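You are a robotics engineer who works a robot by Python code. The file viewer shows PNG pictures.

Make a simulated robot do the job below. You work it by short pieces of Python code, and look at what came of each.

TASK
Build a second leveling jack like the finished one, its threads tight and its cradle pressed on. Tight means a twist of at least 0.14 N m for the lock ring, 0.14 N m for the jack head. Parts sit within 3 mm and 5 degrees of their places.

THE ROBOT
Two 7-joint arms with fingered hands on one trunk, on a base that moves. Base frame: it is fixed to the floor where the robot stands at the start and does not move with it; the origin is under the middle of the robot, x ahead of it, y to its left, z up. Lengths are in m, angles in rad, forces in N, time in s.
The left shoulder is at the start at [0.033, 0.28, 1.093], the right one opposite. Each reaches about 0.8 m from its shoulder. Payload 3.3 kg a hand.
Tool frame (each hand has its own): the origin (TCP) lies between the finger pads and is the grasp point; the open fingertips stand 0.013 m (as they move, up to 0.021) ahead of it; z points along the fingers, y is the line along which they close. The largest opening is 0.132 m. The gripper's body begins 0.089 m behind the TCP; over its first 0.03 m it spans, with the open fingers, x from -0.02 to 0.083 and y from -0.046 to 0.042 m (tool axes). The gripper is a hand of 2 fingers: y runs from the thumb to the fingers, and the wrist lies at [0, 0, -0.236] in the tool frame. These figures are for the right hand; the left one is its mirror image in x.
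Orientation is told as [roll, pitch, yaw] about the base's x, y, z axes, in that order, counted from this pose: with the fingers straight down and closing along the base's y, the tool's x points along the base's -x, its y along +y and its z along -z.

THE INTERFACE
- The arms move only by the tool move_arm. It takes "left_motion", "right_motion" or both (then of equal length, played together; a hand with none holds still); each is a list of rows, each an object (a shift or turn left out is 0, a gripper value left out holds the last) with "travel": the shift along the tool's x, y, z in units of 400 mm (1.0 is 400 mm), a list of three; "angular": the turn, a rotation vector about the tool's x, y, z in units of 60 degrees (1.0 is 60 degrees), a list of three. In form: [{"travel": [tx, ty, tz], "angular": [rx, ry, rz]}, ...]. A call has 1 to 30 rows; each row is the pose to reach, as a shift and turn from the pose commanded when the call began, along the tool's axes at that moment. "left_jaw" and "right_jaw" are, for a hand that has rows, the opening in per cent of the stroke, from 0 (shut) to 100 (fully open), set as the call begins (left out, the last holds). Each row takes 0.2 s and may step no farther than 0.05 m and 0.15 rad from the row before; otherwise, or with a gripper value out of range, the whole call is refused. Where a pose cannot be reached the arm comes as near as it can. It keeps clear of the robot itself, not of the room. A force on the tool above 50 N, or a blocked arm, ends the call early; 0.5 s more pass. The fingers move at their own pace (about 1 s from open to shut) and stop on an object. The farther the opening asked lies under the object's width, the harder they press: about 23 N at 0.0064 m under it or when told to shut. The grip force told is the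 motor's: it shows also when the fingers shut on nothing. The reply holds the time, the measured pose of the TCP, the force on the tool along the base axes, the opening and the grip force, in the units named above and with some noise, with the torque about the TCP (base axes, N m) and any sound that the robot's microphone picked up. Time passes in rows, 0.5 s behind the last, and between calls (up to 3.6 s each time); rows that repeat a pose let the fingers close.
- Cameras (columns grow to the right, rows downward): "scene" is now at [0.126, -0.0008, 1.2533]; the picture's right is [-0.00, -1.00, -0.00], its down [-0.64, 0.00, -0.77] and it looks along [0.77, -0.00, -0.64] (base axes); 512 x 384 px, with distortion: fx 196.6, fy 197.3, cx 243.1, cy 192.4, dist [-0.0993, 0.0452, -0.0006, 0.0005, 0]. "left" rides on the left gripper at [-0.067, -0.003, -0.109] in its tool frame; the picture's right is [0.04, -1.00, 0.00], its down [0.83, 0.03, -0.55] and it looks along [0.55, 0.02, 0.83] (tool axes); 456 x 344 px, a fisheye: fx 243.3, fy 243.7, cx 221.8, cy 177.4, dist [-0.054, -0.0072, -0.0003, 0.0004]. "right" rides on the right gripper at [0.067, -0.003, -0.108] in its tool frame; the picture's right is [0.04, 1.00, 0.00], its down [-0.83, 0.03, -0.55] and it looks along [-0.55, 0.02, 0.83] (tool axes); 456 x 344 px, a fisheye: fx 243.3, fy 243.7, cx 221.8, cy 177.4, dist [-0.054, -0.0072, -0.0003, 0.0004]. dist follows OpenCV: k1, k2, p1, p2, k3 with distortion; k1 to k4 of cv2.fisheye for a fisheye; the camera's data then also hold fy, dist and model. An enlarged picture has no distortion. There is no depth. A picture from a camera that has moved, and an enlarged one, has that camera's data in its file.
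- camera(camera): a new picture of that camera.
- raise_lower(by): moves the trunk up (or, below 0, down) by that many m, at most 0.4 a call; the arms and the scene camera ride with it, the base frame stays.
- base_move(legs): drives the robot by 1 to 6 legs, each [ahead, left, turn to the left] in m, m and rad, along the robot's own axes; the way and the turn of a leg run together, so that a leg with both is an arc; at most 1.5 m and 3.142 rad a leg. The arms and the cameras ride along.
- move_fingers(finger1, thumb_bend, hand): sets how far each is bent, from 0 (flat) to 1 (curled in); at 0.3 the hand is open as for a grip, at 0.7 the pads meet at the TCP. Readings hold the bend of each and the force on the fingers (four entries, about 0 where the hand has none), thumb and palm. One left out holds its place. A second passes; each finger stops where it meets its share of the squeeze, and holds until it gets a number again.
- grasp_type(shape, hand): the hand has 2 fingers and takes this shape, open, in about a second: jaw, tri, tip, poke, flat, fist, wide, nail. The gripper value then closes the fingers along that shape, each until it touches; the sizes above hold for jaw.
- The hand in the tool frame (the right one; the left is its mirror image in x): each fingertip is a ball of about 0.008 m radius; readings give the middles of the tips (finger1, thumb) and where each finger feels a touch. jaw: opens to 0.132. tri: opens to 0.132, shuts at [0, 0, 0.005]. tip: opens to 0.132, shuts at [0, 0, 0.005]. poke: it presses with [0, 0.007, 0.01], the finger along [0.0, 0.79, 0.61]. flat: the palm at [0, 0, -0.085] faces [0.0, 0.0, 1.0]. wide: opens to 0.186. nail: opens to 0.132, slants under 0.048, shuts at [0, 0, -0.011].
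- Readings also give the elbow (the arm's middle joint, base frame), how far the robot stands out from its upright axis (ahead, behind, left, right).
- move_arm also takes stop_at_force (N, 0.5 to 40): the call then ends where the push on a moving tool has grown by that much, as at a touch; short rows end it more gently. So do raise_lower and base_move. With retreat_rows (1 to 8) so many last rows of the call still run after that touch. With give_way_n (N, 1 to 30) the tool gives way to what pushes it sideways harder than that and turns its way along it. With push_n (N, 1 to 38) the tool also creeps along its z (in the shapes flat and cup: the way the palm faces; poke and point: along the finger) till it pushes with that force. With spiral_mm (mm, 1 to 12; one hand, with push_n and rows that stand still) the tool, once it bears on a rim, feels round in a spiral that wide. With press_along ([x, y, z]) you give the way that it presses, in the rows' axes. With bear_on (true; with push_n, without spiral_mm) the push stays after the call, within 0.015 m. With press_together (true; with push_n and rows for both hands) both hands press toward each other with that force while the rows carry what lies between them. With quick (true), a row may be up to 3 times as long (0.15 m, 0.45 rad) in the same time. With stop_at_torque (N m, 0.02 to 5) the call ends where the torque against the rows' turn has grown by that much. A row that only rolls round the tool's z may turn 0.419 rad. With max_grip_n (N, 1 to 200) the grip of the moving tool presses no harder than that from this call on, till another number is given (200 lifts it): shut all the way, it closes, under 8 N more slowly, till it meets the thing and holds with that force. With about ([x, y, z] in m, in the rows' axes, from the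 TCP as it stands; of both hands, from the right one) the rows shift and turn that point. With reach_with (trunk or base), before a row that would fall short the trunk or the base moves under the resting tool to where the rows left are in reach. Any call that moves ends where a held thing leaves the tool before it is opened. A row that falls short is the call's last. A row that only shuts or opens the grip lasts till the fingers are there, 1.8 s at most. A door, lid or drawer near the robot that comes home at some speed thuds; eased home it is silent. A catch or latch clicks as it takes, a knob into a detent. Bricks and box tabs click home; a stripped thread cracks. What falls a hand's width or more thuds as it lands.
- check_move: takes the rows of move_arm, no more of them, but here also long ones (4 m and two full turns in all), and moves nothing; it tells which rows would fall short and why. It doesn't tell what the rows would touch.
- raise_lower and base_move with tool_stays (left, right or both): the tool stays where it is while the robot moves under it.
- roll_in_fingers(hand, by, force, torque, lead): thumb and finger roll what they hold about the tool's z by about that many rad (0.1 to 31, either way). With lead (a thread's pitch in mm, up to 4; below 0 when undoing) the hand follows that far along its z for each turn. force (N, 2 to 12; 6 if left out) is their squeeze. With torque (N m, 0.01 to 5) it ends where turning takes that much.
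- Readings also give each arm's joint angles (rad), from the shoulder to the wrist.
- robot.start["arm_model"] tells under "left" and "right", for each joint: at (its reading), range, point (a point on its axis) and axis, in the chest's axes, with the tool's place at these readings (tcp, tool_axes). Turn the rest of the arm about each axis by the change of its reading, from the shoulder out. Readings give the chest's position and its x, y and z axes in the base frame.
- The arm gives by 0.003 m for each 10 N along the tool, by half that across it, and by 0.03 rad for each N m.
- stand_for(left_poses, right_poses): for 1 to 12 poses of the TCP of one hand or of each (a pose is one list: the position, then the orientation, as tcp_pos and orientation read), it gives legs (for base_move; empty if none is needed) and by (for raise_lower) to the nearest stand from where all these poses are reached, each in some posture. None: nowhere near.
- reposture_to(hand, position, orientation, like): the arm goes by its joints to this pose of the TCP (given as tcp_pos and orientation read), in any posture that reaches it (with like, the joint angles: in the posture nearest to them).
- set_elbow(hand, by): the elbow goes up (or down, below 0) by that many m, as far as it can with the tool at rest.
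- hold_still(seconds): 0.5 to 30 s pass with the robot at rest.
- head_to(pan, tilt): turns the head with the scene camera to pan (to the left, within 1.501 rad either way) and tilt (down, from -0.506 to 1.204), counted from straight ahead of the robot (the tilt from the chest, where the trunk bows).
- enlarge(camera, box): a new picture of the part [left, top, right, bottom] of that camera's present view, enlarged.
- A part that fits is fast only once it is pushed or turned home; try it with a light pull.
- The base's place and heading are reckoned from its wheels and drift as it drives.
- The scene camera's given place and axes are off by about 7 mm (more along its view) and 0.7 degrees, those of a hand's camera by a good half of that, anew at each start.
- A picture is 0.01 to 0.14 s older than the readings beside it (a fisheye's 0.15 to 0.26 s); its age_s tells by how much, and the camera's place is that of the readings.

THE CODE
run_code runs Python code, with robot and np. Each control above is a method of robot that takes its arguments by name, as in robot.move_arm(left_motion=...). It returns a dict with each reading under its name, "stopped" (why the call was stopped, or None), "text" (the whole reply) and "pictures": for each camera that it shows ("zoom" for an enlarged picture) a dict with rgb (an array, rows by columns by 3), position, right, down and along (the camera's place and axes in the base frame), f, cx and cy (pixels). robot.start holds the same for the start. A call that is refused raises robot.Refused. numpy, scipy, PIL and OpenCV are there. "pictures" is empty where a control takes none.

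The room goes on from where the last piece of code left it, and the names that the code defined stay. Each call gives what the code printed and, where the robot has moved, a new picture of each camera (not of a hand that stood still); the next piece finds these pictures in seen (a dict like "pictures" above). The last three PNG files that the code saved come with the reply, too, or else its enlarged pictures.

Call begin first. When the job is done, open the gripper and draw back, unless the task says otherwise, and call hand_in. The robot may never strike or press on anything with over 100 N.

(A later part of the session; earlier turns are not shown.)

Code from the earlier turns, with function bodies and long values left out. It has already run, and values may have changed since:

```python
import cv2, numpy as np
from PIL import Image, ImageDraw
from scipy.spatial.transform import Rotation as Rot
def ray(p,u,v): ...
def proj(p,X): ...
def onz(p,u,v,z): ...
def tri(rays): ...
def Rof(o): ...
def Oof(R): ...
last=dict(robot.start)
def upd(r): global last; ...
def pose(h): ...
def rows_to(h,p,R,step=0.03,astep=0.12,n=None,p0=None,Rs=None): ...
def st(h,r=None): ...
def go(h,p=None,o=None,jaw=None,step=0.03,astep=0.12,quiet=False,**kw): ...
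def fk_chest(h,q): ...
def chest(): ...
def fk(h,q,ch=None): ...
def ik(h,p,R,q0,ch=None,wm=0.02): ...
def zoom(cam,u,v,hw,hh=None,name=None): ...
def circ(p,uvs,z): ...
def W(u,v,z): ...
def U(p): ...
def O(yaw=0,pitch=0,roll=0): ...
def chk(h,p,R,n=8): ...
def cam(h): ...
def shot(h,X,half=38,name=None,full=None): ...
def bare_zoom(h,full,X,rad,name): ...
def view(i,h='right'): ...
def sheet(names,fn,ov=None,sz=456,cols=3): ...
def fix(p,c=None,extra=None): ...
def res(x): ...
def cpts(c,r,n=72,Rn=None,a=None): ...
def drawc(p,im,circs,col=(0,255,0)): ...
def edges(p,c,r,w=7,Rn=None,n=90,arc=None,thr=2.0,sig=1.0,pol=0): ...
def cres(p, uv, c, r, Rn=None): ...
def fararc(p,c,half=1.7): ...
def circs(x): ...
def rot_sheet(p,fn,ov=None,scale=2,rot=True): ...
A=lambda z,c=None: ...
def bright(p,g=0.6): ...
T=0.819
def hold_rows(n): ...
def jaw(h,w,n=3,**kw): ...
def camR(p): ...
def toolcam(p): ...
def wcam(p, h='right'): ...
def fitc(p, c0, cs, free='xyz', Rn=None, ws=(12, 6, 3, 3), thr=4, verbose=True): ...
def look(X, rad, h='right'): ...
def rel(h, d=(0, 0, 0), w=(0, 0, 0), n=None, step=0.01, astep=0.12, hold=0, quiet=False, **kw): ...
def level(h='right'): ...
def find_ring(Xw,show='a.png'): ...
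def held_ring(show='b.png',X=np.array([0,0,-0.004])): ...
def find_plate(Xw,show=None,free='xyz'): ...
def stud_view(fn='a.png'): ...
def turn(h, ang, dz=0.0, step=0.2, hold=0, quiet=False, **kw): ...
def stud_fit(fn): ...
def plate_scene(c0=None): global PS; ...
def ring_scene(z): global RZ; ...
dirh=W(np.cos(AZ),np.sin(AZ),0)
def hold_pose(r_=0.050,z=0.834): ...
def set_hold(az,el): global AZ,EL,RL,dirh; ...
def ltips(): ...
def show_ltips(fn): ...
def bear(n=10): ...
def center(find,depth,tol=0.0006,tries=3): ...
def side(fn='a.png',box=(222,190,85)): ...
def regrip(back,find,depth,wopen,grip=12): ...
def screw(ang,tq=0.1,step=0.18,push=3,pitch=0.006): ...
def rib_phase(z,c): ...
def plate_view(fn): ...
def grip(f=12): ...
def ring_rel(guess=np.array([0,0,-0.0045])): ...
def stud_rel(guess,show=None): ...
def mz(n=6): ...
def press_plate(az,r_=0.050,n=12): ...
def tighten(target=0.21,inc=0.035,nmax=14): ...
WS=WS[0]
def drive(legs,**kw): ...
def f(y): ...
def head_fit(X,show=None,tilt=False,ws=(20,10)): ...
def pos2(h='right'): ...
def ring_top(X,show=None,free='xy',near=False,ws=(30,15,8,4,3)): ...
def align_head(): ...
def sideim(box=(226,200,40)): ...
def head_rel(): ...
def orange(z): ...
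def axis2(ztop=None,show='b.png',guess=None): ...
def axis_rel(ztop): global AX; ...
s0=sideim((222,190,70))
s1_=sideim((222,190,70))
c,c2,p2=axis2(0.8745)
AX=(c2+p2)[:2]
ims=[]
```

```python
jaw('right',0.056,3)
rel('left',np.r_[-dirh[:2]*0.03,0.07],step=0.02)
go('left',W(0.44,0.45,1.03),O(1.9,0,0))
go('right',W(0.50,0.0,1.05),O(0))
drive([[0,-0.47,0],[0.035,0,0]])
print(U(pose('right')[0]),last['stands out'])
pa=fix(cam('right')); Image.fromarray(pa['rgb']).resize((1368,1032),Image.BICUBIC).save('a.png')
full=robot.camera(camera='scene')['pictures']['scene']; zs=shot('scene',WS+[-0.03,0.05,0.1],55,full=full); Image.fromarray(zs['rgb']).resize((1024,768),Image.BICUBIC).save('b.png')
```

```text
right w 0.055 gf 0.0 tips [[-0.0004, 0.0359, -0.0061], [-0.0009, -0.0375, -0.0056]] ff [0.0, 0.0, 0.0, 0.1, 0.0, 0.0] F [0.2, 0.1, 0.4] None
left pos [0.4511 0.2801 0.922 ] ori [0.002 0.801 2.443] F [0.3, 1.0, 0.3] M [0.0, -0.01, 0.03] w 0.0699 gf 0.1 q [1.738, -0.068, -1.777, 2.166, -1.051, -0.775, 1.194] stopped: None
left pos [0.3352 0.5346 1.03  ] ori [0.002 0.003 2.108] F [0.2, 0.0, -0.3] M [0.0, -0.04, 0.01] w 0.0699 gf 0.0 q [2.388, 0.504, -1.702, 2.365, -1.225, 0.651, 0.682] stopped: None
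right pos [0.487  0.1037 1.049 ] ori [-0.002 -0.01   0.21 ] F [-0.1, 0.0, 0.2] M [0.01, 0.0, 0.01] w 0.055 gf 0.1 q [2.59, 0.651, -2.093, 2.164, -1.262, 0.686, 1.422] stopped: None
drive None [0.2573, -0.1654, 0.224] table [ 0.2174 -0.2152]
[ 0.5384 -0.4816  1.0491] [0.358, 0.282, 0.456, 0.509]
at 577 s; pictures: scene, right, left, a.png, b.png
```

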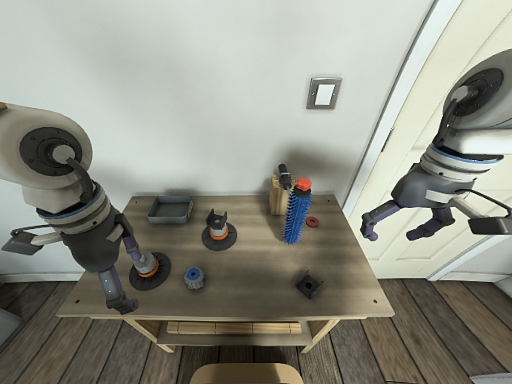

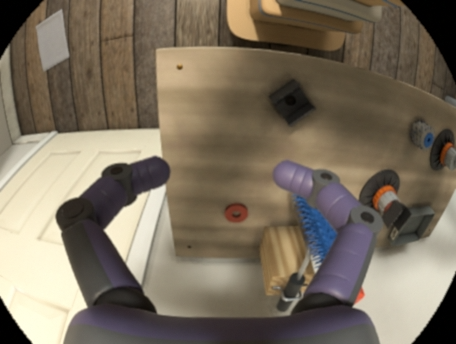

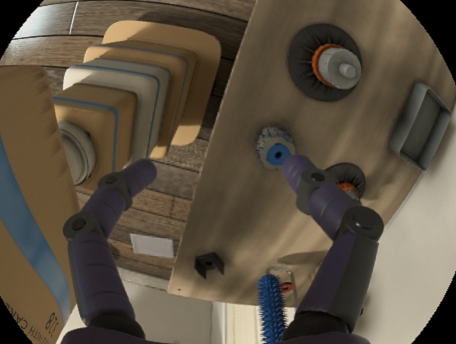

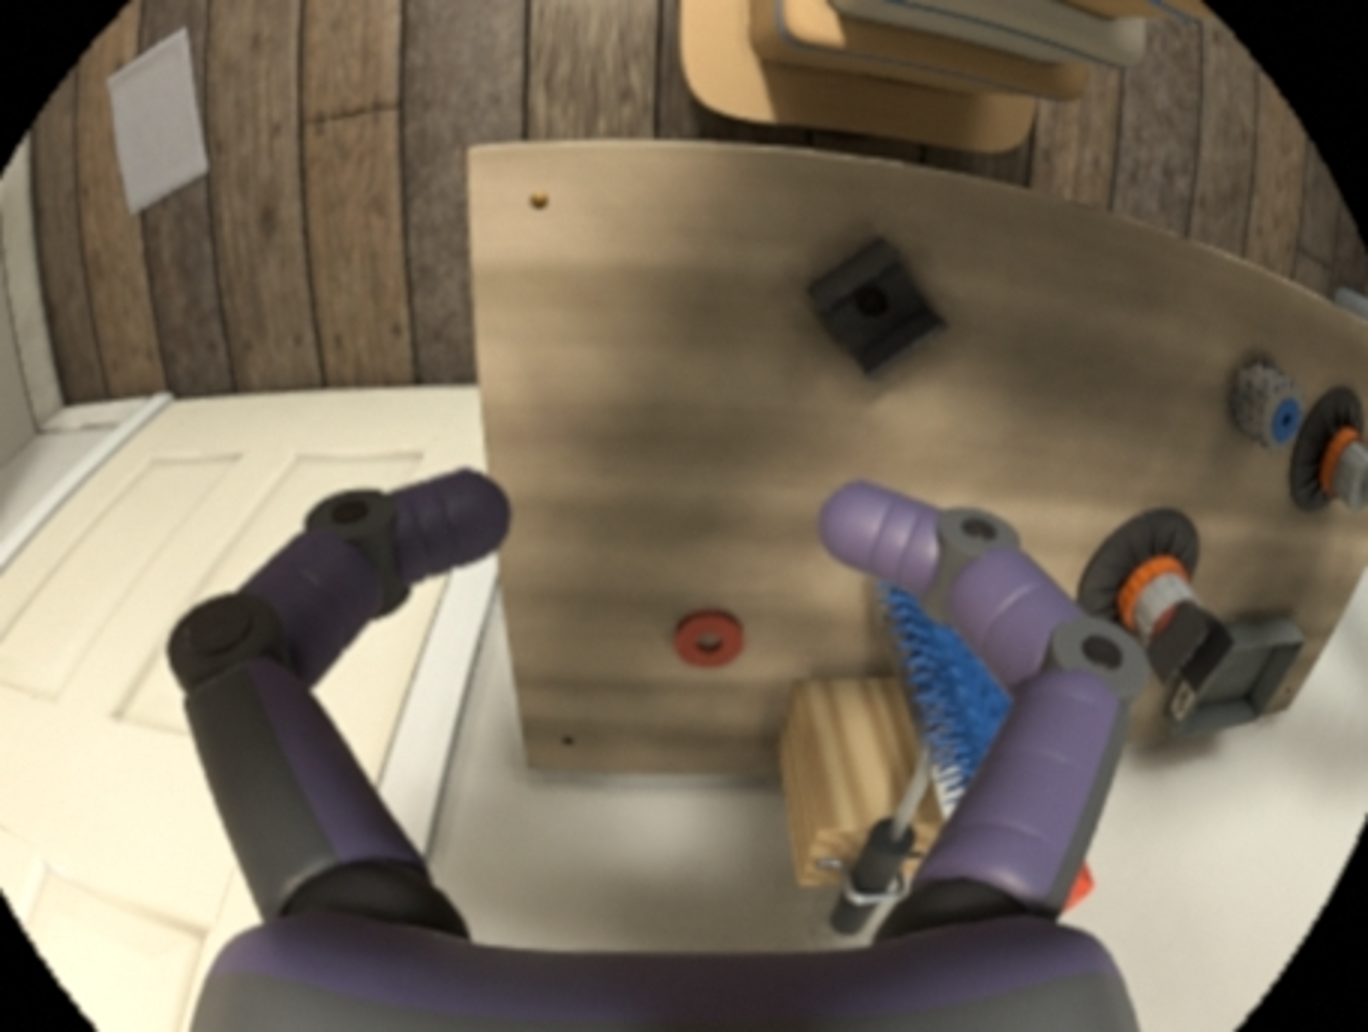

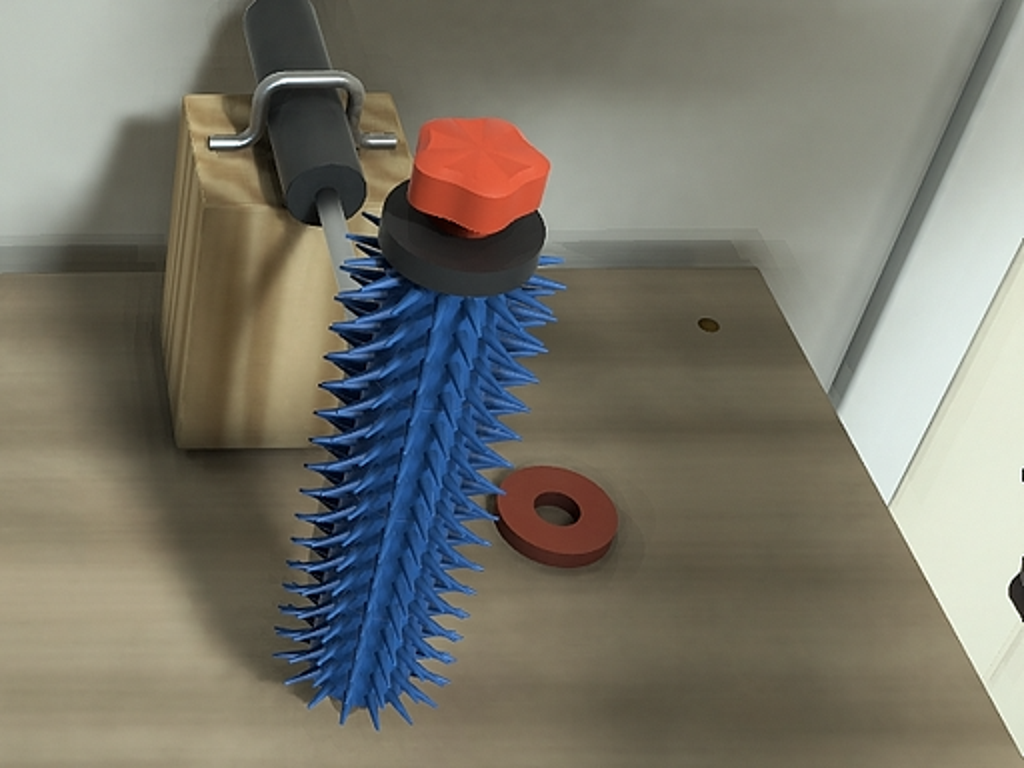

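```python
t3=lambda u,v:((u+0.5)/3-0.5,(v+0.5)/3-0.5)
WS=onz(pa,*t3(710,642),0.827); print('washer',WS,U(WS))
for n,uv in dict(blockNR=(797,682),blockFR=(780,745),tabBR=(528,778),tabFR=(470,150)).items(): print(n,U(onz(pa,*t3(*uv),T)))
kt=tri([ray(pa,*t3(1072,890)),ray(zs,478/2,160/2)]); print('knob',U(kt[0]),kt[1])
print('block top',U(tri([ray(pa,*t3(802,883)),ray(zs,390/2,95/2)])[0]),'scene washer',U(onz(zs,557/2,508/2,0.827)),'roller base',U(onz(zs,370/2,680/2,0.845)))
c,C=chest(); print(U(c),C[:,2])
def seg(p,a,b):
    t=np.clip((p-a)@(b-a)/((b-a)@(b-a)),0,1); return np.linalg.norm(p-a-t*(b-a))
KN=np.array([0.69,-0.366,1.075])
for du,dv,dz in [(0,0,0),(0.015,0,0),(0.015,0,-0.05),(0.015,-0.08,-0.03),(0.015,0.05,-0.03)]:
  ch=(c+W(du,dv,dz),C)
  for yaw,tilt in [(np.pi/2,0),(np.pi/2,0.15),(0.6,0)]:
    R=Rot.from_rotvec(W(0,-tilt,0)).as_matrix()@O(yaw)
    for zz in [0.82,0.90]:
        q,e,a,el=ik('right',np.r_[WS[:2],zz],R,last['right_joint angles'],ch); _,_,P,ax=fk('right',q,ch); P=np.array([U(k) for k in P])
        print(du,dv,dz,round(yaw,1),tilt,zz,q.round(2),round(e,4),'j5',P[4].round(3),'w',P[5].round(3),'d',round(seg(KN,P[3],P[4]),3))
```

```text
washer [ 0.8451 -0.2752  0.827 ] [ 0.7696 -0.4446  0.827 ]
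blockNR [ 0.8129 -0.3814  0.819 ]
blockFR [ 0.8804 -0.3833  0.819 ]
tabBR [ 0.9297 -0.5747  0.819 ]
tabFR [ 0.483  -0.5742  0.819 ]
knob [ 0.6685 -0.3407  1.0763] [np.float64(0.004935005535999025), np.float64(0.004935005535999067)]
block top [ 0.8843 -0.3823  0.9437] scene washer [ 0.7885 -0.4487  0.827 ] roller base [ 0.6954 -0.3582  0.845 ]
[ 0.2299 -0.216   1.1707] [0.0351 0.0076 0.9994]
0 0 0 1.6 0 0.82 [ 1.62 -0.07 -2.57  0.45 -0.98  0.86 -0.76] 0.0022 j5 [ 0.727 -0.408  1.103] w [ 0.766 -0.445  1.057] d 0.06
0 0 0 1.6 0 0.9 [ 1.8  -0.06 -2.57  0.55 -1.11  0.95 -0.82] 0.0014 j5 [ 0.728 -0.403  1.178] w [ 0.767 -0.445  1.136] d 0.115
0 0 0 1.6 0.15 0.82 [ 1.64  0.19 -2.03  0.85 -1.14  0.22 -0.82] 0.0 j5 [ 0.714 -0.433  1.12 ] w [ 0.734 -0.445  1.054] d 0.084
0 0 0 1.6 0.15 0.9 [ 1.87  0.19 -2.15  0.98 -1.15  0.4  -0.72] 0.0 j5 [ 0.704 -0.426  1.195] w [ 0.734 -0.445  1.134] d 0.135
0 0 0 0.6 0 0.82 [ 1.62 -0.07 -2.57  0.45 -0.98  0.86  0.21] 0.0022 j5 [ 0.727 -0.408  1.103] w [ 0.766 -0.445  1.057] d 0.06
0 0 0 0.6 0 0.9 [ 1.8  -0.06 -2.57  0.54 -1.11  0.95  0.15] 0.0014 j5 [ 0.728 -0.403  1.178] w [ 0.767 -0.445  1.136] d 0.115
0.015 0 0 1.6 0 0.82 [ 1.66  0.01 -2.4   0.62 -1.06  0.69 -0.79] 0.0001 j5 [ 0.738 -0.413  1.111] w [ 0.77  -0.445  1.056] d 0.074
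0.015 0 0 1.6 0 0.9 [ 1.87  0.03 -2.43  0.76 -1.12  0.79 -0.76] 0.0 j5 [ 0.733 -0.41   1.186] w [ 0.77  -0.445  1.136] d 0.127
0.015 0 0 1.6 0.15 0.82 [ 1.67  0.26 -2.02  1.02 -1.13  0.16 -0.74] 0.0 j5 [ 0.715 -0.437  1.122] w [ 0.734 -0.445  1.054] d 0.088
0.015 0 0 1.6 0.15 0.9 [ 1.9   0.25 -2.13  1.13 -1.15  0.35 -0.65] 0.0 j5 [ 0.705 -0.43   1.197] w [ 0.734 -0.445  1.134] d 0.138
0.015 0 0 0.6 0 0.82 [ 1.66  0.01 -2.4   0.62 -1.06  0.69  0.18] 0.0001 j5 [ 0.738 -0.413  1.111] w [ 0.77  -0.445  1.056] d 0.074
0.015 0 0 0.6 0 0.9 [ 1.87  0.03 -2.43  0.76 -1.12  0.79  0.21] 0.0 j5 [ 0.733 -0.41   1.186] w [ 0.77  -0.445  1.136] d 0.127
0.015 0 -0.05 1.6 0 0.82 [ 1.79  0.03 -2.4   0.72 -1.11  0.73 -0.78] 0.0 j5 [ 0.736 -0.411  1.109] w [ 0.77  -0.445  1.056] d 0.071
0.015 0 -0.05 1.6 0 0.9 [ 1.99  0.01 -2.53  0.79 -1.1   0.93 -0.74] 0.0 j5 [ 0.727 -0.406  1.179] w [ 0.77  -0.445  1.136] d 0.117
0.015 0 -0.05 1.6 0.15 0.82 [ 1.82  0.26 -2.09  1.1  -1.14  0.27 -0.67] 0.0 j5 [ 0.709 -0.433  1.119] w [ 0.734 -0.445  1.054] d 0.082
0.015 0 -0.05 1.6 0.15 0.9 [ 2.03  0.23 -2.2   1.14 -1.16  0.48 -0.63] 0.0 j5 [ 0.699 -0.425  1.192] w [ 0.734 -0.445  1.134] d 0.132
0.015 0 -0.05 0.6 0 0.82 [ 1.79  0.03 -2.4   0.72 -1.12  0.73  0.19] 0.0 j5 [ 0.736 -0.412  1.109] w [ 0.77  -0.445  1.056] d 0.071
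0.015 0 -0.05 0.6 0 0.9 [ 1.99  0.01 -2.53  0.79 -1.1   0.93  0.24] 0.0 j5 [ 0.727 -0.406  1.179] w [ 0.77  -0.445  1.136] d 0.117
0.015 -0.08 -0.03 1.6 0 0.82 [ 1.71 -0.21 -2.57  0.54 -0.99  0.89 -0.58] 0.0004 j5 [ 0.723 -0.414  1.101] w [ 0.769 -0.445  1.056] d 0.064
0.015 -0.08 -0.03 1.6 0 0.9 [ 1.89 -0.21 -2.57  0.6  -1.09  1.01 -0.63] 0.0012 j5 [ 0.719 -0.41   1.174] w [ 0.768 -0.445  1.136] d 0.112
0.015 -0.08 -0.03 1.6 0.15 0.82 [ 1.74  0.02 -2.09  0.92 -1.14  0.29 -0.6 ] 0.0 j5 [ 0.707 -0.433  1.118] w [ 0.734 -0.445  1.054] d 0.082
0.015 -0.08 -0.03 1.6 0.15 0.9 [ 1.96  0.01 -2.19  1.   -1.14  0.5  -0.52] 0.0 j5 [ 0.696 -0.428  1.191] w [ 0.734 -0.445  1.134] d 0.131
0.015 -0.08 -0.03 0.6 0 0.82 [ 1.71 -0.21 -2.57  0.54 -0.99  0.89  0.39] 0.0004 j5 [ 0.723 -0.415  1.101] w [ 0.769 -0.445  1.056] d 0.064
0.015 -0.08 -0.03 0.6 0 0.9 [ 1.89 -0.21 -2.57  0.6  -1.09  1.01  0.34] 0.0012 j5 [ 0.719 -0.41   1.174] w [ 0.768 -0.445  1.136] d 0.112
0.015 0.05 -0.03 1.6 0 0.82 [ 1.74  0.14 -2.35  0.69 -1.13  0.66 -0.91] 0.0 j5 [ 0.743 -0.41   1.112] w [ 0.77  -0.445  1.056] d 0.073
0.015 0.05 -0.03 1.6 0 0.9 [ 1.94  0.13 -2.48  0.79 -1.15  0.83 -0.87] 0.0 j5 [ 0.736 -0.405  1.184] w [ 0.77  -0.445  1.136] d 0.123
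0.015 0.05 -0.03 1.6 0.15 0.82 [ 1.76  0.38 -2.06  1.1  -1.14  0.22 -0.79] 0.0 j5 [ 0.713 -0.434  1.121] w [ 0.734 -0.445  1.054] d 0.085
0.015 0.05 -0.03 1.6 0.15 0.9 [ 1.98  0.36 -2.18  1.16 -1.17  0.4  -0.74] 0.0 j5 [ 0.704 -0.426  1.195] w [ 0.734 -0.445  1.134] d 0.135
0.015 0.05 -0.03 0.6 0 0.82 [ 1.74  0.14 -2.35  0.69 -1.13  0.66  0.06] 0.0 j5 [ 0.743 -0.41   1.112] w [ 0.77  -0.445  1.056] d 0.073
0.015 0.05 -0.03 0.6 0 0.9 [ 1.94  0.13 -2.48  0.79 -1.15  0.83  0.1 ] 0.0 j5 [ 0.736 -0.405  1.184] w [ 0.77  -0.445  1.136] d 0.123
at 577 s; pictures: none, as the robot has not moved
```

```python
ROL=np.array([0.677,-0.353])
def clearance(q,ch=None):
    p,R,P,ax=fk('right',q,ch); P=np.array([U(k) for k in P]); p=U(p)
    rp=np.array([[*ROL,z] for z in np.linspace(0.86,1.06,21)])
    return min(seg(k,P[3],P[4]) for k in rp),min(seg(k,P[4],P[5]) for k in rp),min(seg(k,P[5],p) for k in rp),P
for du,dv,dz in [(0,0,0),(0,0,-0.04),(0.01,0,-0.04),(0,-0.05,-0.04),(0.01,-0.05,-0.04),(0.01,-0.1,-0.04)]:
  ch=(c+W(du,dv,dz),C)
  for yaw,tilt in [(np.pi/2,0.2),(np.pi/2,0.3),(1.2,0.2),(1.2,0.3)]:
    R=O(yaw,-tilt)
    for zz in [0.82]:
        q,e,a,el=ik('right',np.r_[WS[:2],zz],R,last['right_joint angles'],ch); d1,d2,d3,P=clearance(q,ch)
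        print(du,dv,dz,round(yaw,1),tilt,q.round(2),round(e,4),'j5',P[4].round(3),'w',P[5].round(3),'d',np.round([d1,d2,d3],3))
```

```text
0 0 0 1.6 0.2 [ 1.63  0.09 -2.44  0.55 -0.86  0.87 -0.78] 0.0001 j5 [ 0.731 -0.463  1.104] w [ 0.77  -0.492  1.052] d [0.129 0.13  0.135]
0 0 0 1.6 0.3 [ 1.62  0.16 -2.37  0.55 -0.83  0.9  -0.81] 0.0 j5 [ 0.731 -0.489  1.1  ] w [ 0.77  -0.514  1.046] d [0.15  0.151 0.136]
0 0 0 1.2 0.2 [ 1.63  0.2  -2.1   0.68 -1.05  0.53 -0.56] 0.0 j5 [ 0.727 -0.472  1.115] w [ 0.753 -0.488  1.052] d [0.14  0.14  0.133]
0 0 0 1.2 0.3 [ 1.6   0.33 -1.95  0.8  -1.03  0.44 -0.6 ] 0.0 j5 [ 0.72  -0.503  1.112] w [ 0.744 -0.51   1.046] d [0.165 0.164 0.134]
0 0 -0.04 1.6 0.2 [ 1.73  0.11 -2.4   0.62 -0.95  0.88 -0.81] 0.0 j5 [ 0.732 -0.462  1.104] w [ 0.77  -0.492  1.052] d [0.128 0.129 0.135]
0 0 -0.04 1.6 0.3 [ 1.71  0.18 -2.34  0.62 -0.92  0.9  -0.85] 0.0 j5 [ 0.733 -0.488  1.1  ] w [ 0.77  -0.514  1.046] d [0.15  0.151 0.136]
0 0 -0.04 1.2 0.2 [ 1.73  0.23 -2.12  0.78 -1.08  0.56 -0.51] 0.0 j5 [ 0.724 -0.471  1.114] w [ 0.753 -0.488  1.052] d [0.138 0.138 0.133]
0 0 -0.04 1.2 0.3 [ 1.7   0.36 -1.99  0.89 -1.05  0.48 -0.53] 0.0 j5 [ 0.717 -0.502  1.111] w [ 0.744 -0.51   1.046] d [0.162 0.162 0.134]
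0.01 0 -0.04 1.6 0.2 [ 1.74  0.17 -2.27  0.7  -1.05  0.75 -0.86] 0.0 j5 [ 0.738 -0.466  1.11 ] w [ 0.77  -0.492  1.052] d [0.137 0.138 0.135]
0.01 0 -0.04 1.6 0.3 [ 1.72  0.24 -2.21  0.71 -1.02  0.78 -0.9 ] 0.0 j5 [ 0.739 -0.492  1.105] w [ 0.77  -0.514  1.046] d [0.158 0.159 0.136]
0.01 0 -0.04 1.2 0.2 [ 1.74  0.29 -2.07  0.9  -1.09  0.49 -0.47] 0.0 j5 [ 0.726 -0.475  1.116] w [ 0.753 -0.488  1.052] d [0.143 0.143 0.133]
0.01 0 -0.04 1.2 0.3 [ 1.71  0.41 -1.97  1.   -1.05  0.43 -0.49] 0.0 j5 [ 0.718 -0.506  1.111] w [ 0.744 -0.51   1.046] d [0.166 0.165 0.134]
0 -0.05 -0.04 1.6 0.2 [ 1.73  0.01 -2.42  0.61 -0.9   0.89 -0.68] 0.0001 j5 [ 0.727 -0.466  1.102] w [ 0.77  -0.492  1.052] d [0.131 0.131 0.135]
0 -0.05 -0.04 1.6 0.3 [ 1.71  0.09 -2.31  0.62 -0.91  0.87 -0.75] 0.0 j5 [ 0.73  -0.493  1.1  ] w [ 0.77  -0.514  1.046] d [0.155 0.155 0.136]
0 -0.05 -0.04 1.2 0.2 [ 1.73  0.12 -2.13  0.75 -1.06  0.57 -0.41] 0.0 j5 [ 0.721 -0.473  1.113] w [ 0.753 -0.488  1.052] d [0.138 0.138 0.133]
0 -0.05 -0.04 1.2 0.3 [ 1.7   0.26 -1.98  0.88 -1.04  0.45 -0.43] 0.0 j5 [ 0.716 -0.505  1.11 ] w [ 0.744 -0.51   1.046] d [0.165 0.164 0.134]
0.01 -0.05 -0.04 1.6 0.2 [ 1.74  0.06 -2.28  0.68 -1.01  0.76 -0.75] 0.0 j5 [ 0.734 -0.469  1.109] w [ 0.77  -0.492  1.052] d [0.138 0.138 0.135]
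0.01 -0.05 -0.04 1.6 0.3 [ 1.71  0.15 -2.18  0.71 -1.    0.75 -0.8 ] 0.0 j5 [ 0.736 -0.497  1.106] w [ 0.77  -0.514  1.046] d [0.162 0.162 0.136]
0.01 -0.05 -0.04 1.2 0.2 [ 1.74  0.18 -2.07  0.87 -1.08  0.49 -0.38] 0.0 j5 [ 0.724 -0.477  1.115] w [ 0.753 -0.488  1.052] d [0.144 0.144 0.133]
0.01 -0.05 -0.04 1.2 0.3 [ 1.7   0.31 -1.95  0.99 -1.04  0.4  -0.39] 0.0 j5 [ 0.717 -0.509  1.111] w [ 0.744 -0.51   1.046] d [0.169 0.166 0.134]
0.01 -0.1 -0.04 1.6 0.2 [ 1.73 -0.07 -2.36  0.64 -0.92  0.83 -0.6 ] 0.0001 j5 [ 0.726 -0.472  1.104] w [ 0.77  -0.492  1.052] d [0.136 0.136 0.135]
0.01 -0.1 -0.04 1.6 0.3 [ 1.71  0.03 -2.22  0.67 -0.95  0.78 -0.68] 0.0 j5 [ 0.731 -0.5    1.103] w [ 0.77  -0.514  1.046] d [0.162 0.162 0.136]
0.01 -0.1 -0.04 1.2 0.2 [ 1.73  0.03 -2.11  0.78 -1.06  0.53 -0.3 ] 0.0 j5 [ 0.72  -0.477  1.114] w [ 0.753 -0.488  1.052] d [0.142 0.142 0.133]
0.01 -0.1 -0.04 1.2 0.3 [ 1.7   0.18 -1.95  0.93 -1.03  0.4  -0.32] 0.0 j5 [ 0.716 -0.511  1.111] w [ 0.744 -0.51   1.046] d [0.17  0.167 0.134]
at 577 s; pictures: none, as the robot has not moved
```

```python
RW=O(1.2,-0.18)
def report():
    d1,d2,d3,P=clearance(last['right_joint angles']); print('   clear',np.round([d1,d2,d3],3))
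go('right',W(0.58,-0.51,0.98),RW,step=0.02); report()
go('right',W(0.70,-0.50,0.94),RW,step=0.02,stop_at_force=5); report()
R_W,R_WI,H_W=0.022,0.0083,0.008
def washer_fit(X,show=None,free='xyz',ws=(25,12,6,3),Rn=None):
    z=look(X,0.026); a,b=fararc(z,X,1.5)
    out=fitc(z,X,[(0,R_W,(a,b)),(0,R_WI,False)],ws=ws,free=free,verbose='t' in free,thr=2,Rn=Rn)
    c,Rn=out if 't' in free else (out,np.eye(3))
    if show: rot_sheet(z,show,[(c,R_W,Rn),(c,R_WI,Rn),(c-Rn[:,2]*H_W,R_W,Rn)],rot=False,scale=2)
    return out
WV=[]
p2=pos2(); X=washer_fit(WS-p2,'a.png','xy'); print(X+p2); WS=X+p2; WV.append((look(X,0.026),p2))
go('right',np.r_[WS[:2],0.885],RW,step=0.015,stop_at_force=4); report()
p2=pos2(); X=washer_fit(WS-p2,'b.png','xy'); print(X+p2); WV.append((look(X,0.026),p2))
```

```text
right pos [ 0.6705 -0.3779  0.9791] ori [-0.004 -0.186  1.409] F [0.4, 0.3, 0.4] M [-0.02, 0.05, 0.02] w 0.055 gf 0.1 q [2.405, 0.89, -2.204, 2.119, -1.145, 0.417, 0.014] stopped: None
   clear [0.331 0.277 0.189]
right pos [ 0.7905 -0.3455  0.9397] ori [ 0.    -0.176  1.407] F [0.0, -0.4, 0.6] M [-0.01, 0.01, 0.0] w 0.055 gf 0.1 q [2.093, 0.581, -2.19, 1.447, -1.1, 0.499, -0.298] stopped: None
   clear [0.252 0.219 0.148]
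[ 0.8492 -0.2751  0.827 ]
right pos [ 0.8494 -0.2742  0.885 ] ori [ 0.    -0.176  1.407] F [1.0, 1.1, -0.4] M [0.02, 0.01, -0.01] w 0.055 gf 0.1 q [1.85, 0.213, -2.283, 0.88, -0.988, 0.667, -0.37] stopped: None
   clear [0.165 0.159 0.129]
[ 0.8469 -0.2757  0.827 ]
at 590 s; pictures: scene, right, a.png, b.png
```

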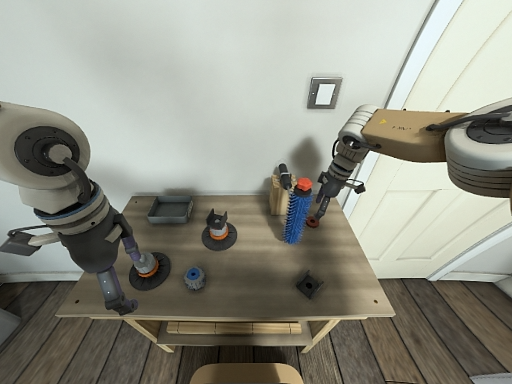

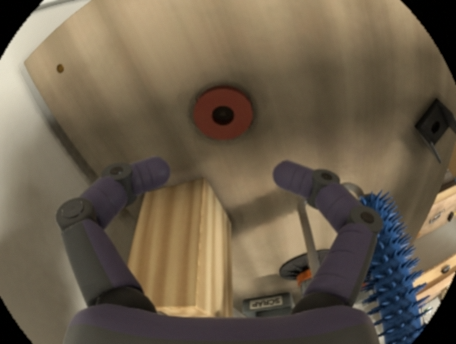

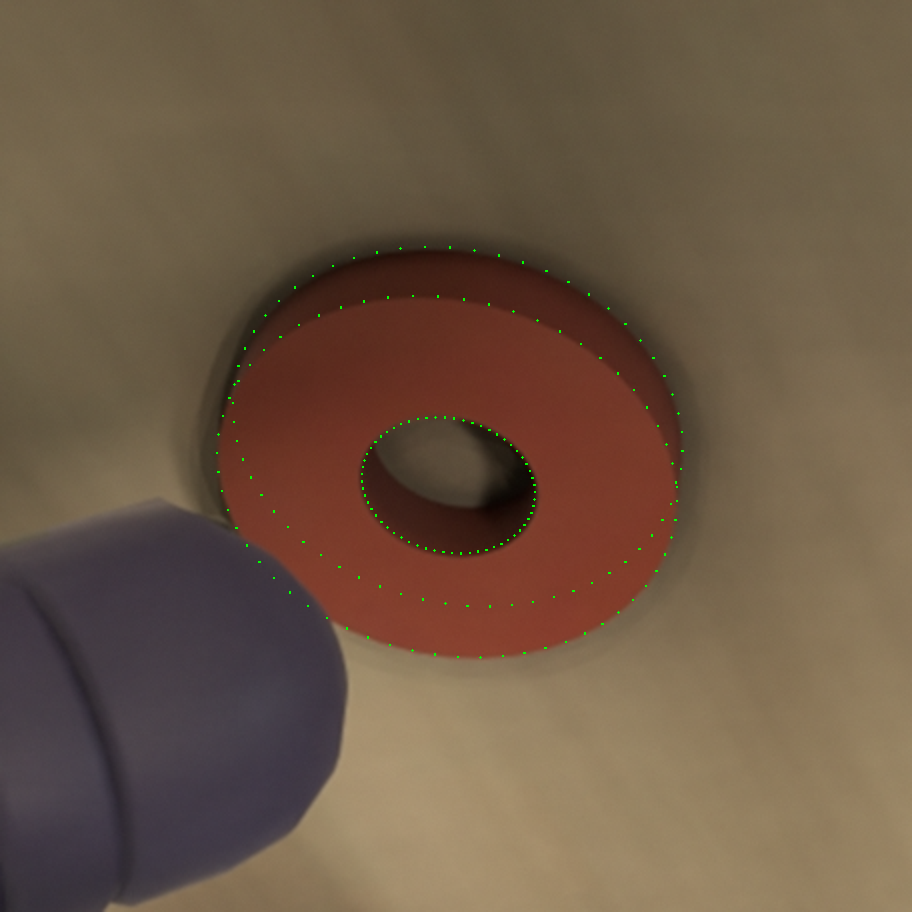

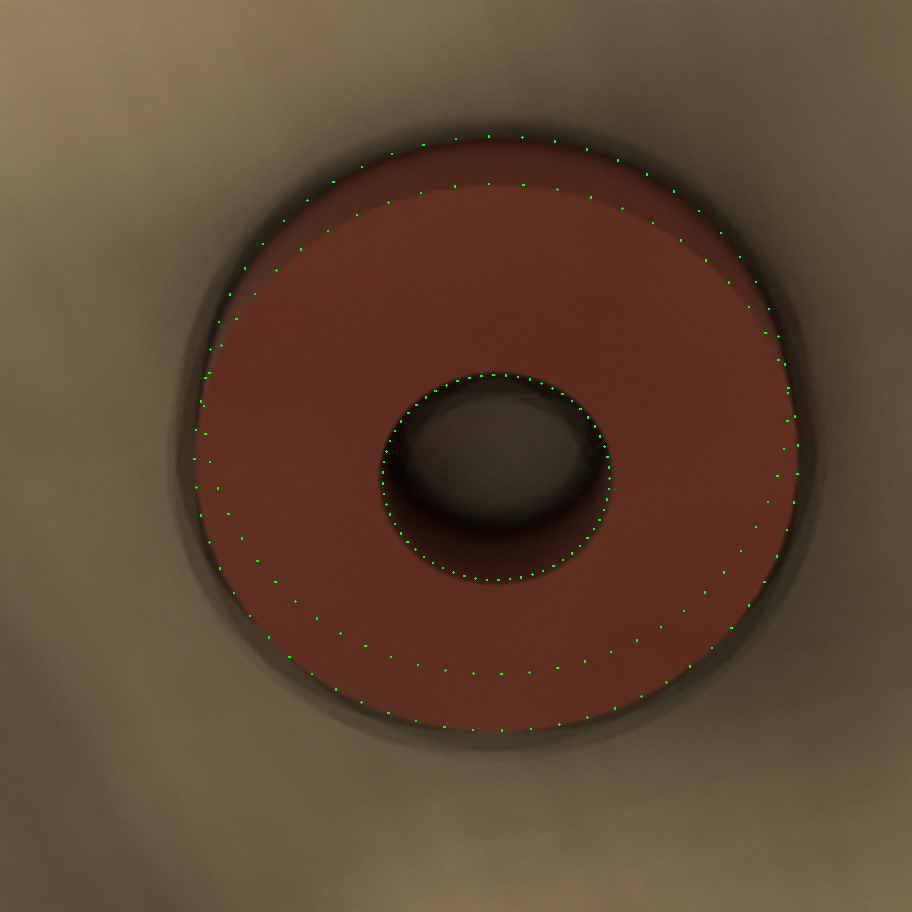

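```python
R_WI=0.0085
jaw('right',0.052,4)
def wtarget(h):
    # washer-top position relative to the TCP when the ball centres stand h above the washer's top
    Rc=pose('right')[1]; return -0.0105*Rc[:,2]-np.array([0,0,h])
X=washer_fit(WS-pos2(),None,'xyz'); print(X)
rel('right',X-wtarget(0.020),step=0.008,hold=1,stop_at_force=3); report()
for k in range(3):
    X=washer_fit(wtarget(0.020) if k==0 else X,'a.png','xyz'); e=X-wtarget(0.020); print(e,X+pos2())
    if np.linalg.norm(e[:2])<0.0006 or np.linalg.norm(e)>0.006: break
    rel('right',[e[0],e[1],0],n=2,hold=1,quiet=True)
if np.linalg.norm(e)<0.006:
    r=rel('right',[e[0]*0.5,e[1]*0.5,-0.022],n=16,stop_at_force=2.5); report()
    X=washer_fit(wtarget(0.005),'b.png','xyz'); print(X-wtarget(0),last['right_finger forces'],last['right_fingertips'],last.get('right_touch'))
```

```text
right w 0.0514 gf 0.2 tips [[-0.0002, 0.0315, -0.0078], [0.0, -0.0339, -0.0074]] ff [0.0, 0.0, 0.0, 0.0, 0.0, 0.0] F [0.5, 0.6, -0.1] None
[ 0.     -0.0002 -0.0588]
right pos [ 0.8494 -0.2727  0.8356] ori [ 0.    -0.176  1.407] F [0.3, -0.4, -0.3] M [0.03, 0.0, 0.0] w 0.0508 gf 0.0 q [1.721, 0.195, -2.239, 0.787, -0.974, 0.606, -0.421] stopped: None
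   clear [0.138 0.138 0.13 ]
[-0.0005  0.0002 -0.0015] [ 0.8479 -0.2747  0.8248]
right pos [ 0.8495 -0.272   0.8219] ori [ 0.    -0.176  1.407] F [-0.3, 0.8, 0.7] M [0.0, 0.0, 0.0] w 0.0514 gf 0.1 q [1.682, 0.176, -2.253, 0.747, -0.948, 0.609, -0.422] stopped: stopped in row 13 (right hand): the force on the tool changed by as much as was asked; the commanded pose now lies on the row's line, as far along as the tool got
   clear [0.13  0.13  0.131]
[-0.0013 -0.0009 -0.005 ] [0.0, 0.1, 0.0, 0.0, 0.2, 0.0] [[-0.0002, 0.0339, -0.0077], [0.0002, -0.0345, -0.0096]] [[-0.0006, 0.0234, 0.0048], [0.0009, -0.025, 0.0036]]
at 597 s; pictures: scene, right, a.png, b.png
```

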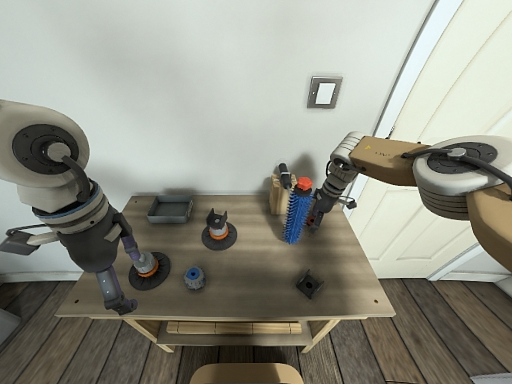

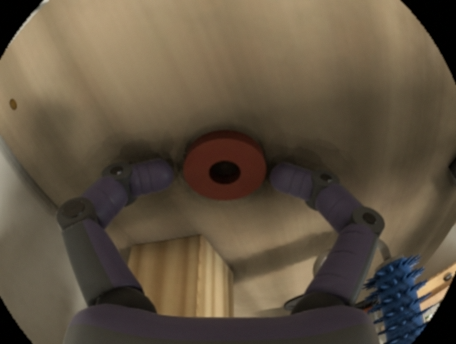

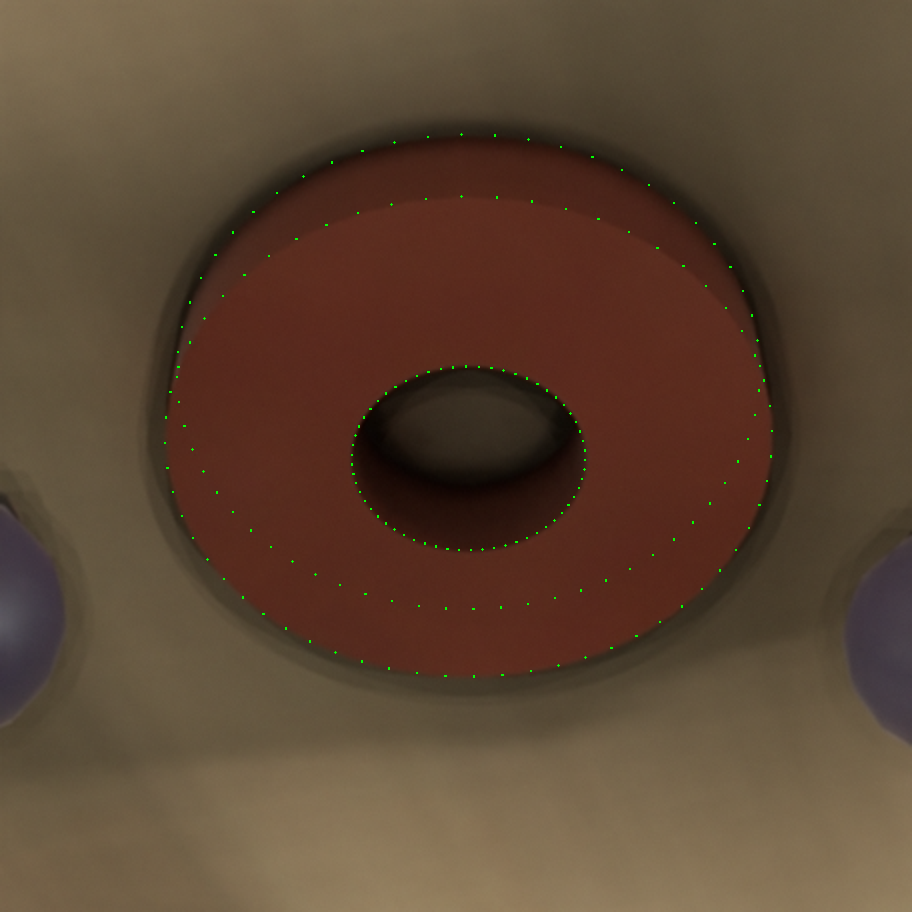

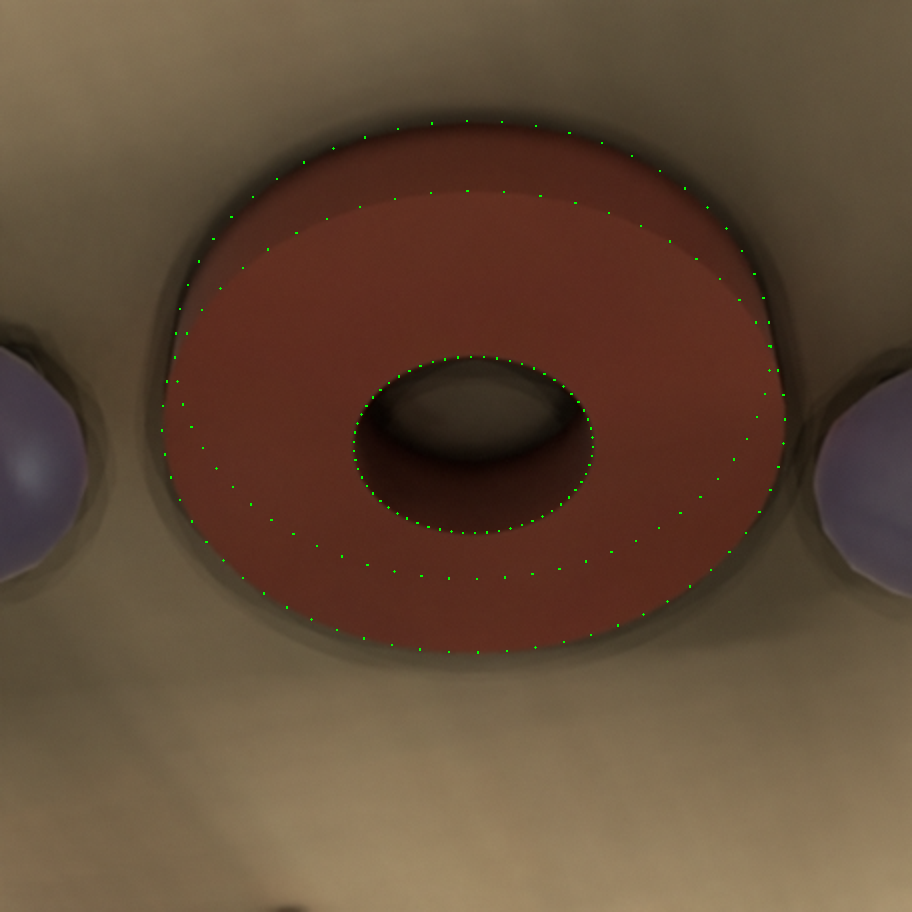

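```python
rel('right',[-0.0012,-0.0008,0.0006],n=2,hold=1)
jaw('right',0.045,4,max_grip_n=5)
down=list(map(float,pose('right')[1].T@np.array([0,0,-1.])))
r=upd(robot.move_arm(right_motion=hold_rows(8),push_n=3,press_along=down)); st('right')
X=washer_fit(wtarget(0.003),None,'xyz'); print(X-wtarget(0))
r=upd(robot.move_arm(right_motion=hold_rows(8),push_n=3,press_along=down,right_jaw=0,max_grip_n=5)); st('right'); print(r['right_finger forces'],r['right_fingertips'],r.get('right_touch'))
r=upd(robot.move_arm(right_motion=hold_rows(4),right_jaw=0,max_grip_n=10)); st('right'); print(r['right_finger forces'],r['right_fingertips'],r.get('right_touch'))
X=washer_fit(wtarget(0.003),None,'xyz'); print(X-wtarget(0))
r=rel('right',[0,0,0.010],n=5,hold=2); print(r['right_finger forces'])
c,Rn=washer_fit(X,'a.png','xyzt'); print(c-wtarget(0))
```

```text
right pos [ 0.8485 -0.2743  0.8204] ori [-0.002 -0.176  1.407] F [-0.6, 1.0, 0.1] M [-0.02, 0.0, 0.02] w 0.0514 gf 0.0 q [1.688, 0.19, -2.241, 0.77, -0.951, 0.592, -0.421] stopped: None
right w 0.0475 gf 0.0 tips [[0.0003, 0.0303, -0.0109], [-0.0003, -0.0305, -0.0114]] ff [0.0, 0.1, 0.0, 0.0, 0.0, 0.0] F [0.7, -0.2, 0.3] None
right pos [ 0.8488 -0.2725  0.8174] ori [-0.002 -0.176  1.407] F [0.9, 0.2, 4.9] M [-0.02, 0.0, 0.01] w 0.0429 gf 0.0 q [1.676, 0.183, -2.248, 0.754, -0.942, 0.595, -0.422] stopped: None
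[ 0.001  -0.0001 -0.0013]
right pos [ 0.8489 -0.2728  0.817 ] ori [ 0.    -0.176  1.407] F [-1.2, -0.7, 4.0] M [-0.02, 0.04, 0.02] w 0.0396 gf 5.0 q [1.674, 0.182, -2.25, 0.75, -0.942, 0.599, -0.422] stopped: None
[6.3, 0.0, 0.0, 0.0, 4.9, 0.0] [[0.0004, 0.0269, -0.0127], [0.0, -0.0267, -0.0125]] [[0.0007, 0.0212, -0.0075], [0.0017, -0.021, -0.0098]]
right pos [ 0.8492 -0.2727  0.8169] ori [ 0.    -0.176  1.407] F [0.4, -0.7, 4.0] M [0.0, 0.0, 0.01] w 0.0387 gf 10.1 q [1.674, 0.18, -2.25, 0.749, -0.942, 0.599, -0.422] stopped: None
[9.1, 0.1, 0.0, 0.0, 9.3, 0.0] [[0.0004, 0.0269, -0.0127], [0.0, -0.0267, -0.0125]] [[-0.0004, 0.0218, -0.0101], [0.0018, -0.0208, -0.0092]]
[-0.0005  0.0002 -0.0009]
right pos [ 0.848  -0.2724  0.8271] ori [ 0.    -0.176  1.407] F [0.1, 0.5, -0.1] M [-0.03, 0.02, -0.02] w 0.0381 gf 5.7 q [1.698, 0.192, -2.238, 0.778, -0.962, 0.593, -0.421] stopped: None
[4.6, 0.1, 0.1, 0.1, 4.6, 0.0]
fit [-0.0006 -0.0015  0.0082] n [61, 70] med 0.16 ('normal', array([-0.0099,  0.0055,  0.9999]))
[-0.0003  0.0004 -0.0021]
at 606 s; pictures: scene, right, a.png
```

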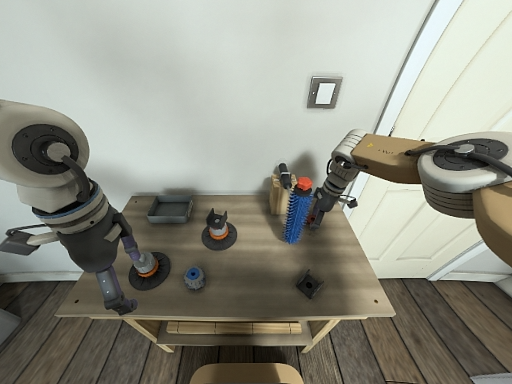

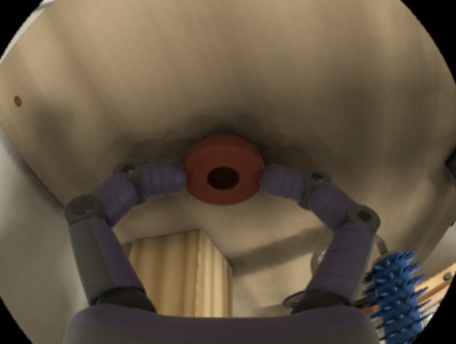

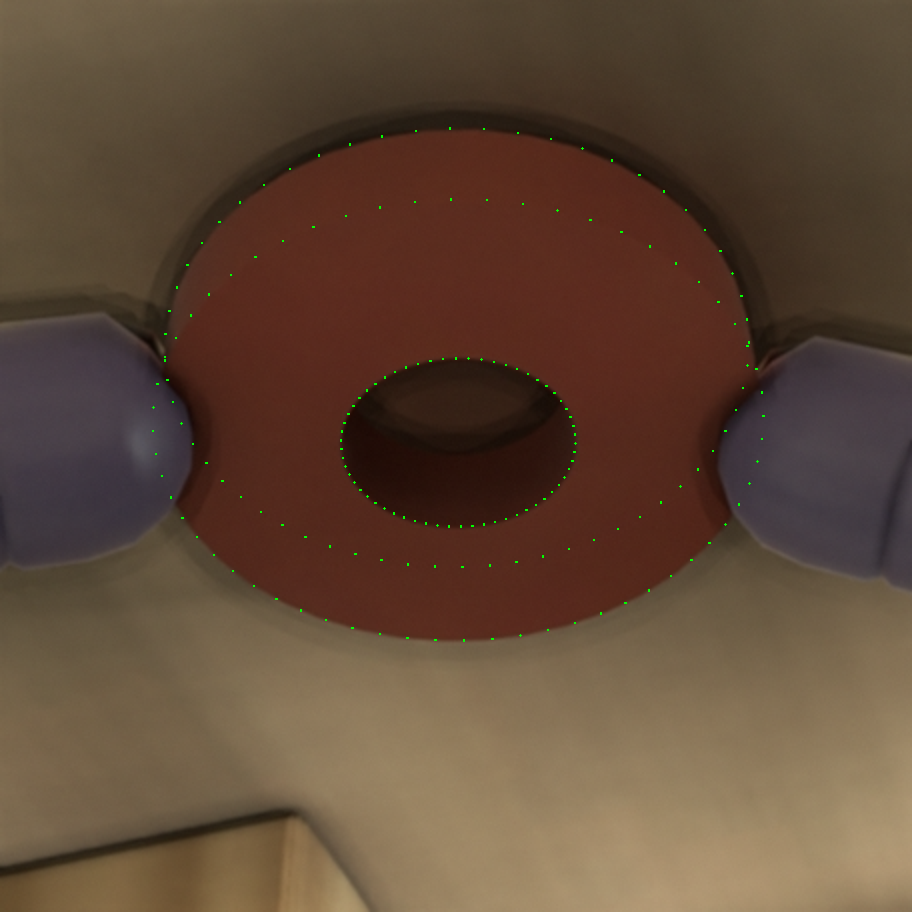

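```python
for k in range(3):
    r=upd(robot.hold_still(seconds=6)); c,Rn=washer_fit(c,'a.png','xyzt',ws=(8,4,3)); print((c-wtarget(0))*1000,r['right_gripper_width'],r['right_gripper_force'],r['right_finger forces'],r['right_touch'])
```

```text
fit [-0.0004 -0.0016  0.0086] n [60, 70] med 0.17 ('normal', array([ 0.0147, -0.0015,  0.9999]))
[-0.138   0.2405 -1.6891] 0.0388 5.5 [4.9, 0.0, 0.1, 0.0, 5.0, 0.0] [[-0.0008, 0.0204, -0.0099], [0.0017, -0.0206, -0.0104]]
fit [-0.0007 -0.0015  0.0085] n [61, 70] med 0.16 ('normal', array([-0.0012,  0.0029,  1.    ]))
[-0.3977  0.2944 -1.8573] 0.0387 5.7 [4.0, 0.0, 0.0, 0.0, 4.1, 0.1] [[-0.0002, 0.0226, -0.0102], [0.001, -0.021, -0.0098]]
fit [-0.0007 -0.0015  0.0085] n [60, 70] med 0.18 ('normal', array([-0.0011,  0.0027,  1.    ]))
[-0.4124  0.2827 -1.8329] 0.0387 5.6 [3.9, 0.0, 0.0, 0.0, 4.2, 0.1] [[-0.0006, 0.0216, -0.0095], [0.0009, -0.0204, -0.0095]]
at 624 s; pictures: scene, a.png
```

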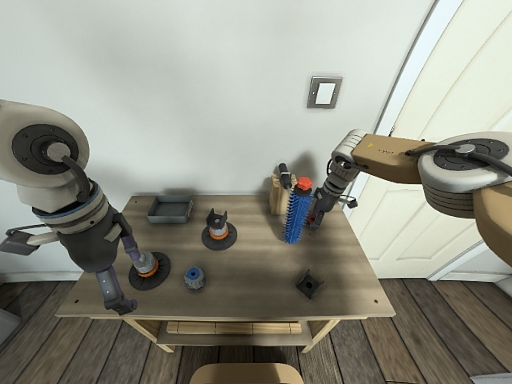

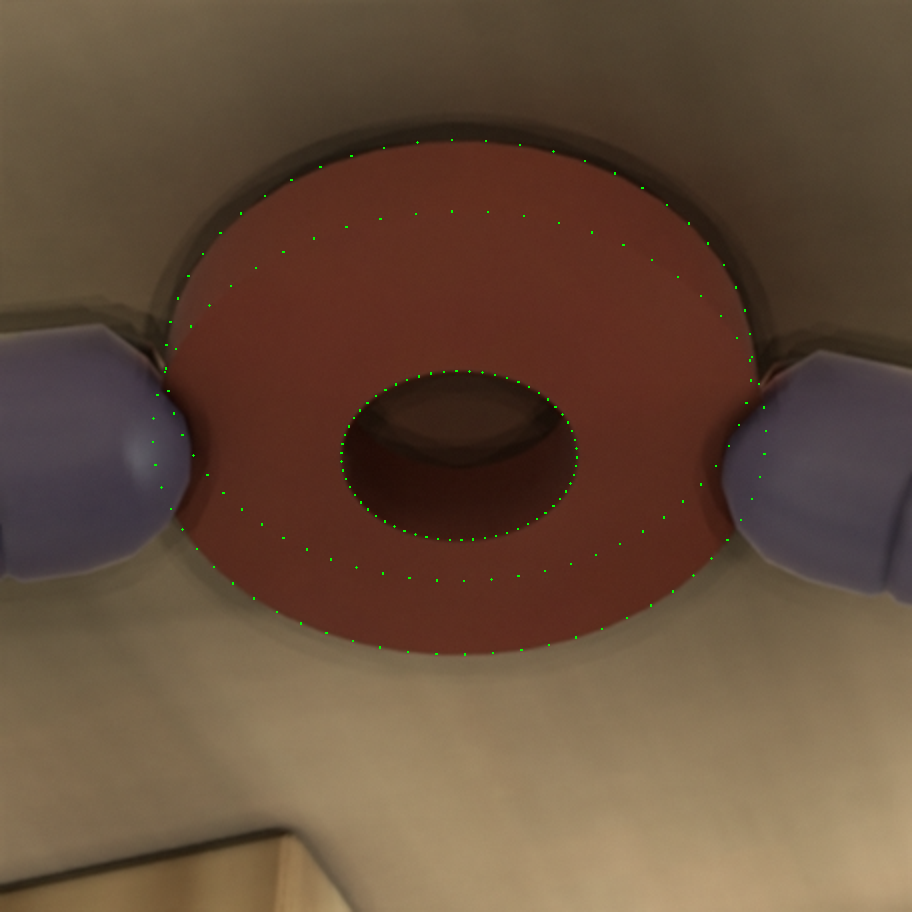

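```python
WC=pose('right')[1].T@c; WN=pose('right')[1].T@Rn[:,2]
rel('right',[0,0,0.07],step=0.008); report()
go('right',W(0.68,-0.50,0.93),RW,step=0.012); report()
go('right',W(0.585,-0.50,0.95),RW,step=0.012); report()
RW0=O(0,-0.18)
rel('right',w=[0,0,-1.2],astep=0.1); report()
def held_washer(show='a.png'):
    Rc=pose('right')[1]; c,Rn=washer_fit(Rc@WC,show,'xyzt',ws=(10,5,3,3)); print('   in tool',Rc.T@c*1000,last['right_gripper_force']); return c,Rn
c,Rn=held_washer(); print(last['stands out'],U(np.r_[last['robot x, y, heading'][:2],0]))
```

```text
right pos [ 0.8486 -0.2728  0.8963] ori [ 0.    -0.176  1.407] F [-0.6, -1.0, -0.7] M [0.03, -0.02, 0.02] w 0.0387 gf 5.5 q [1.85, 0.202, -2.231, 0.831, -1.073, 0.665, -0.436] stopped: None
   clear [0.172 0.165 0.129]
right pos [ 0.7687 -0.3484  0.9297] ori [ 0.002 -0.182  1.41 ] F [-0.1, -0.7, -0.4] M [0.0, 0.0, 0.01] w 0.0383 gf 5.6 q [2.025, 0.679, -2.037, 1.564, -1.196, 0.382, -0.283] stopped: None
   clear [0.253 0.215 0.147]
right pos [ 0.6759 -0.3683  0.9496] ori [ 0.003 -0.184  1.407] F [-0.9, 0.4, -0.5] M [0.01, 0.05, -0.01] w 0.0383 gf 5.5 q [2.154, 0.915, -1.965, 2.091, -1.26, 0.312, 0.003] stopped: None
   clear [0.304 0.252 0.177]
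right pos [ 0.6762 -0.3704  0.949 ] ori [-0.001 -0.183  0.497] F [0.0, 0.8, 0.4] M [0.02, 0.02, 0.01] w 0.0223 gf 0.0 q [2.201, 0.845, -1.986, 2.231, -1.281, 0.168, 1.087] stopped: stopped in row 11 (right hand): the held thing left the tool; the commanded pose is now the measured one
   clear [0.298 0.246 0.177]
fit [0.0003 0.002  0.0072] n [14, 21] med 0.84 ('normal', array([-0.0756,  0.006 ,  0.9971]))
   in tool [-2.491   1.5769 -6.8574] 0.0
[0.383, 0.282, 0.456, 0.551] [ 0.2172 -0.2152  0.    ]
at 634 s; pictures: scene, right, a.png
```

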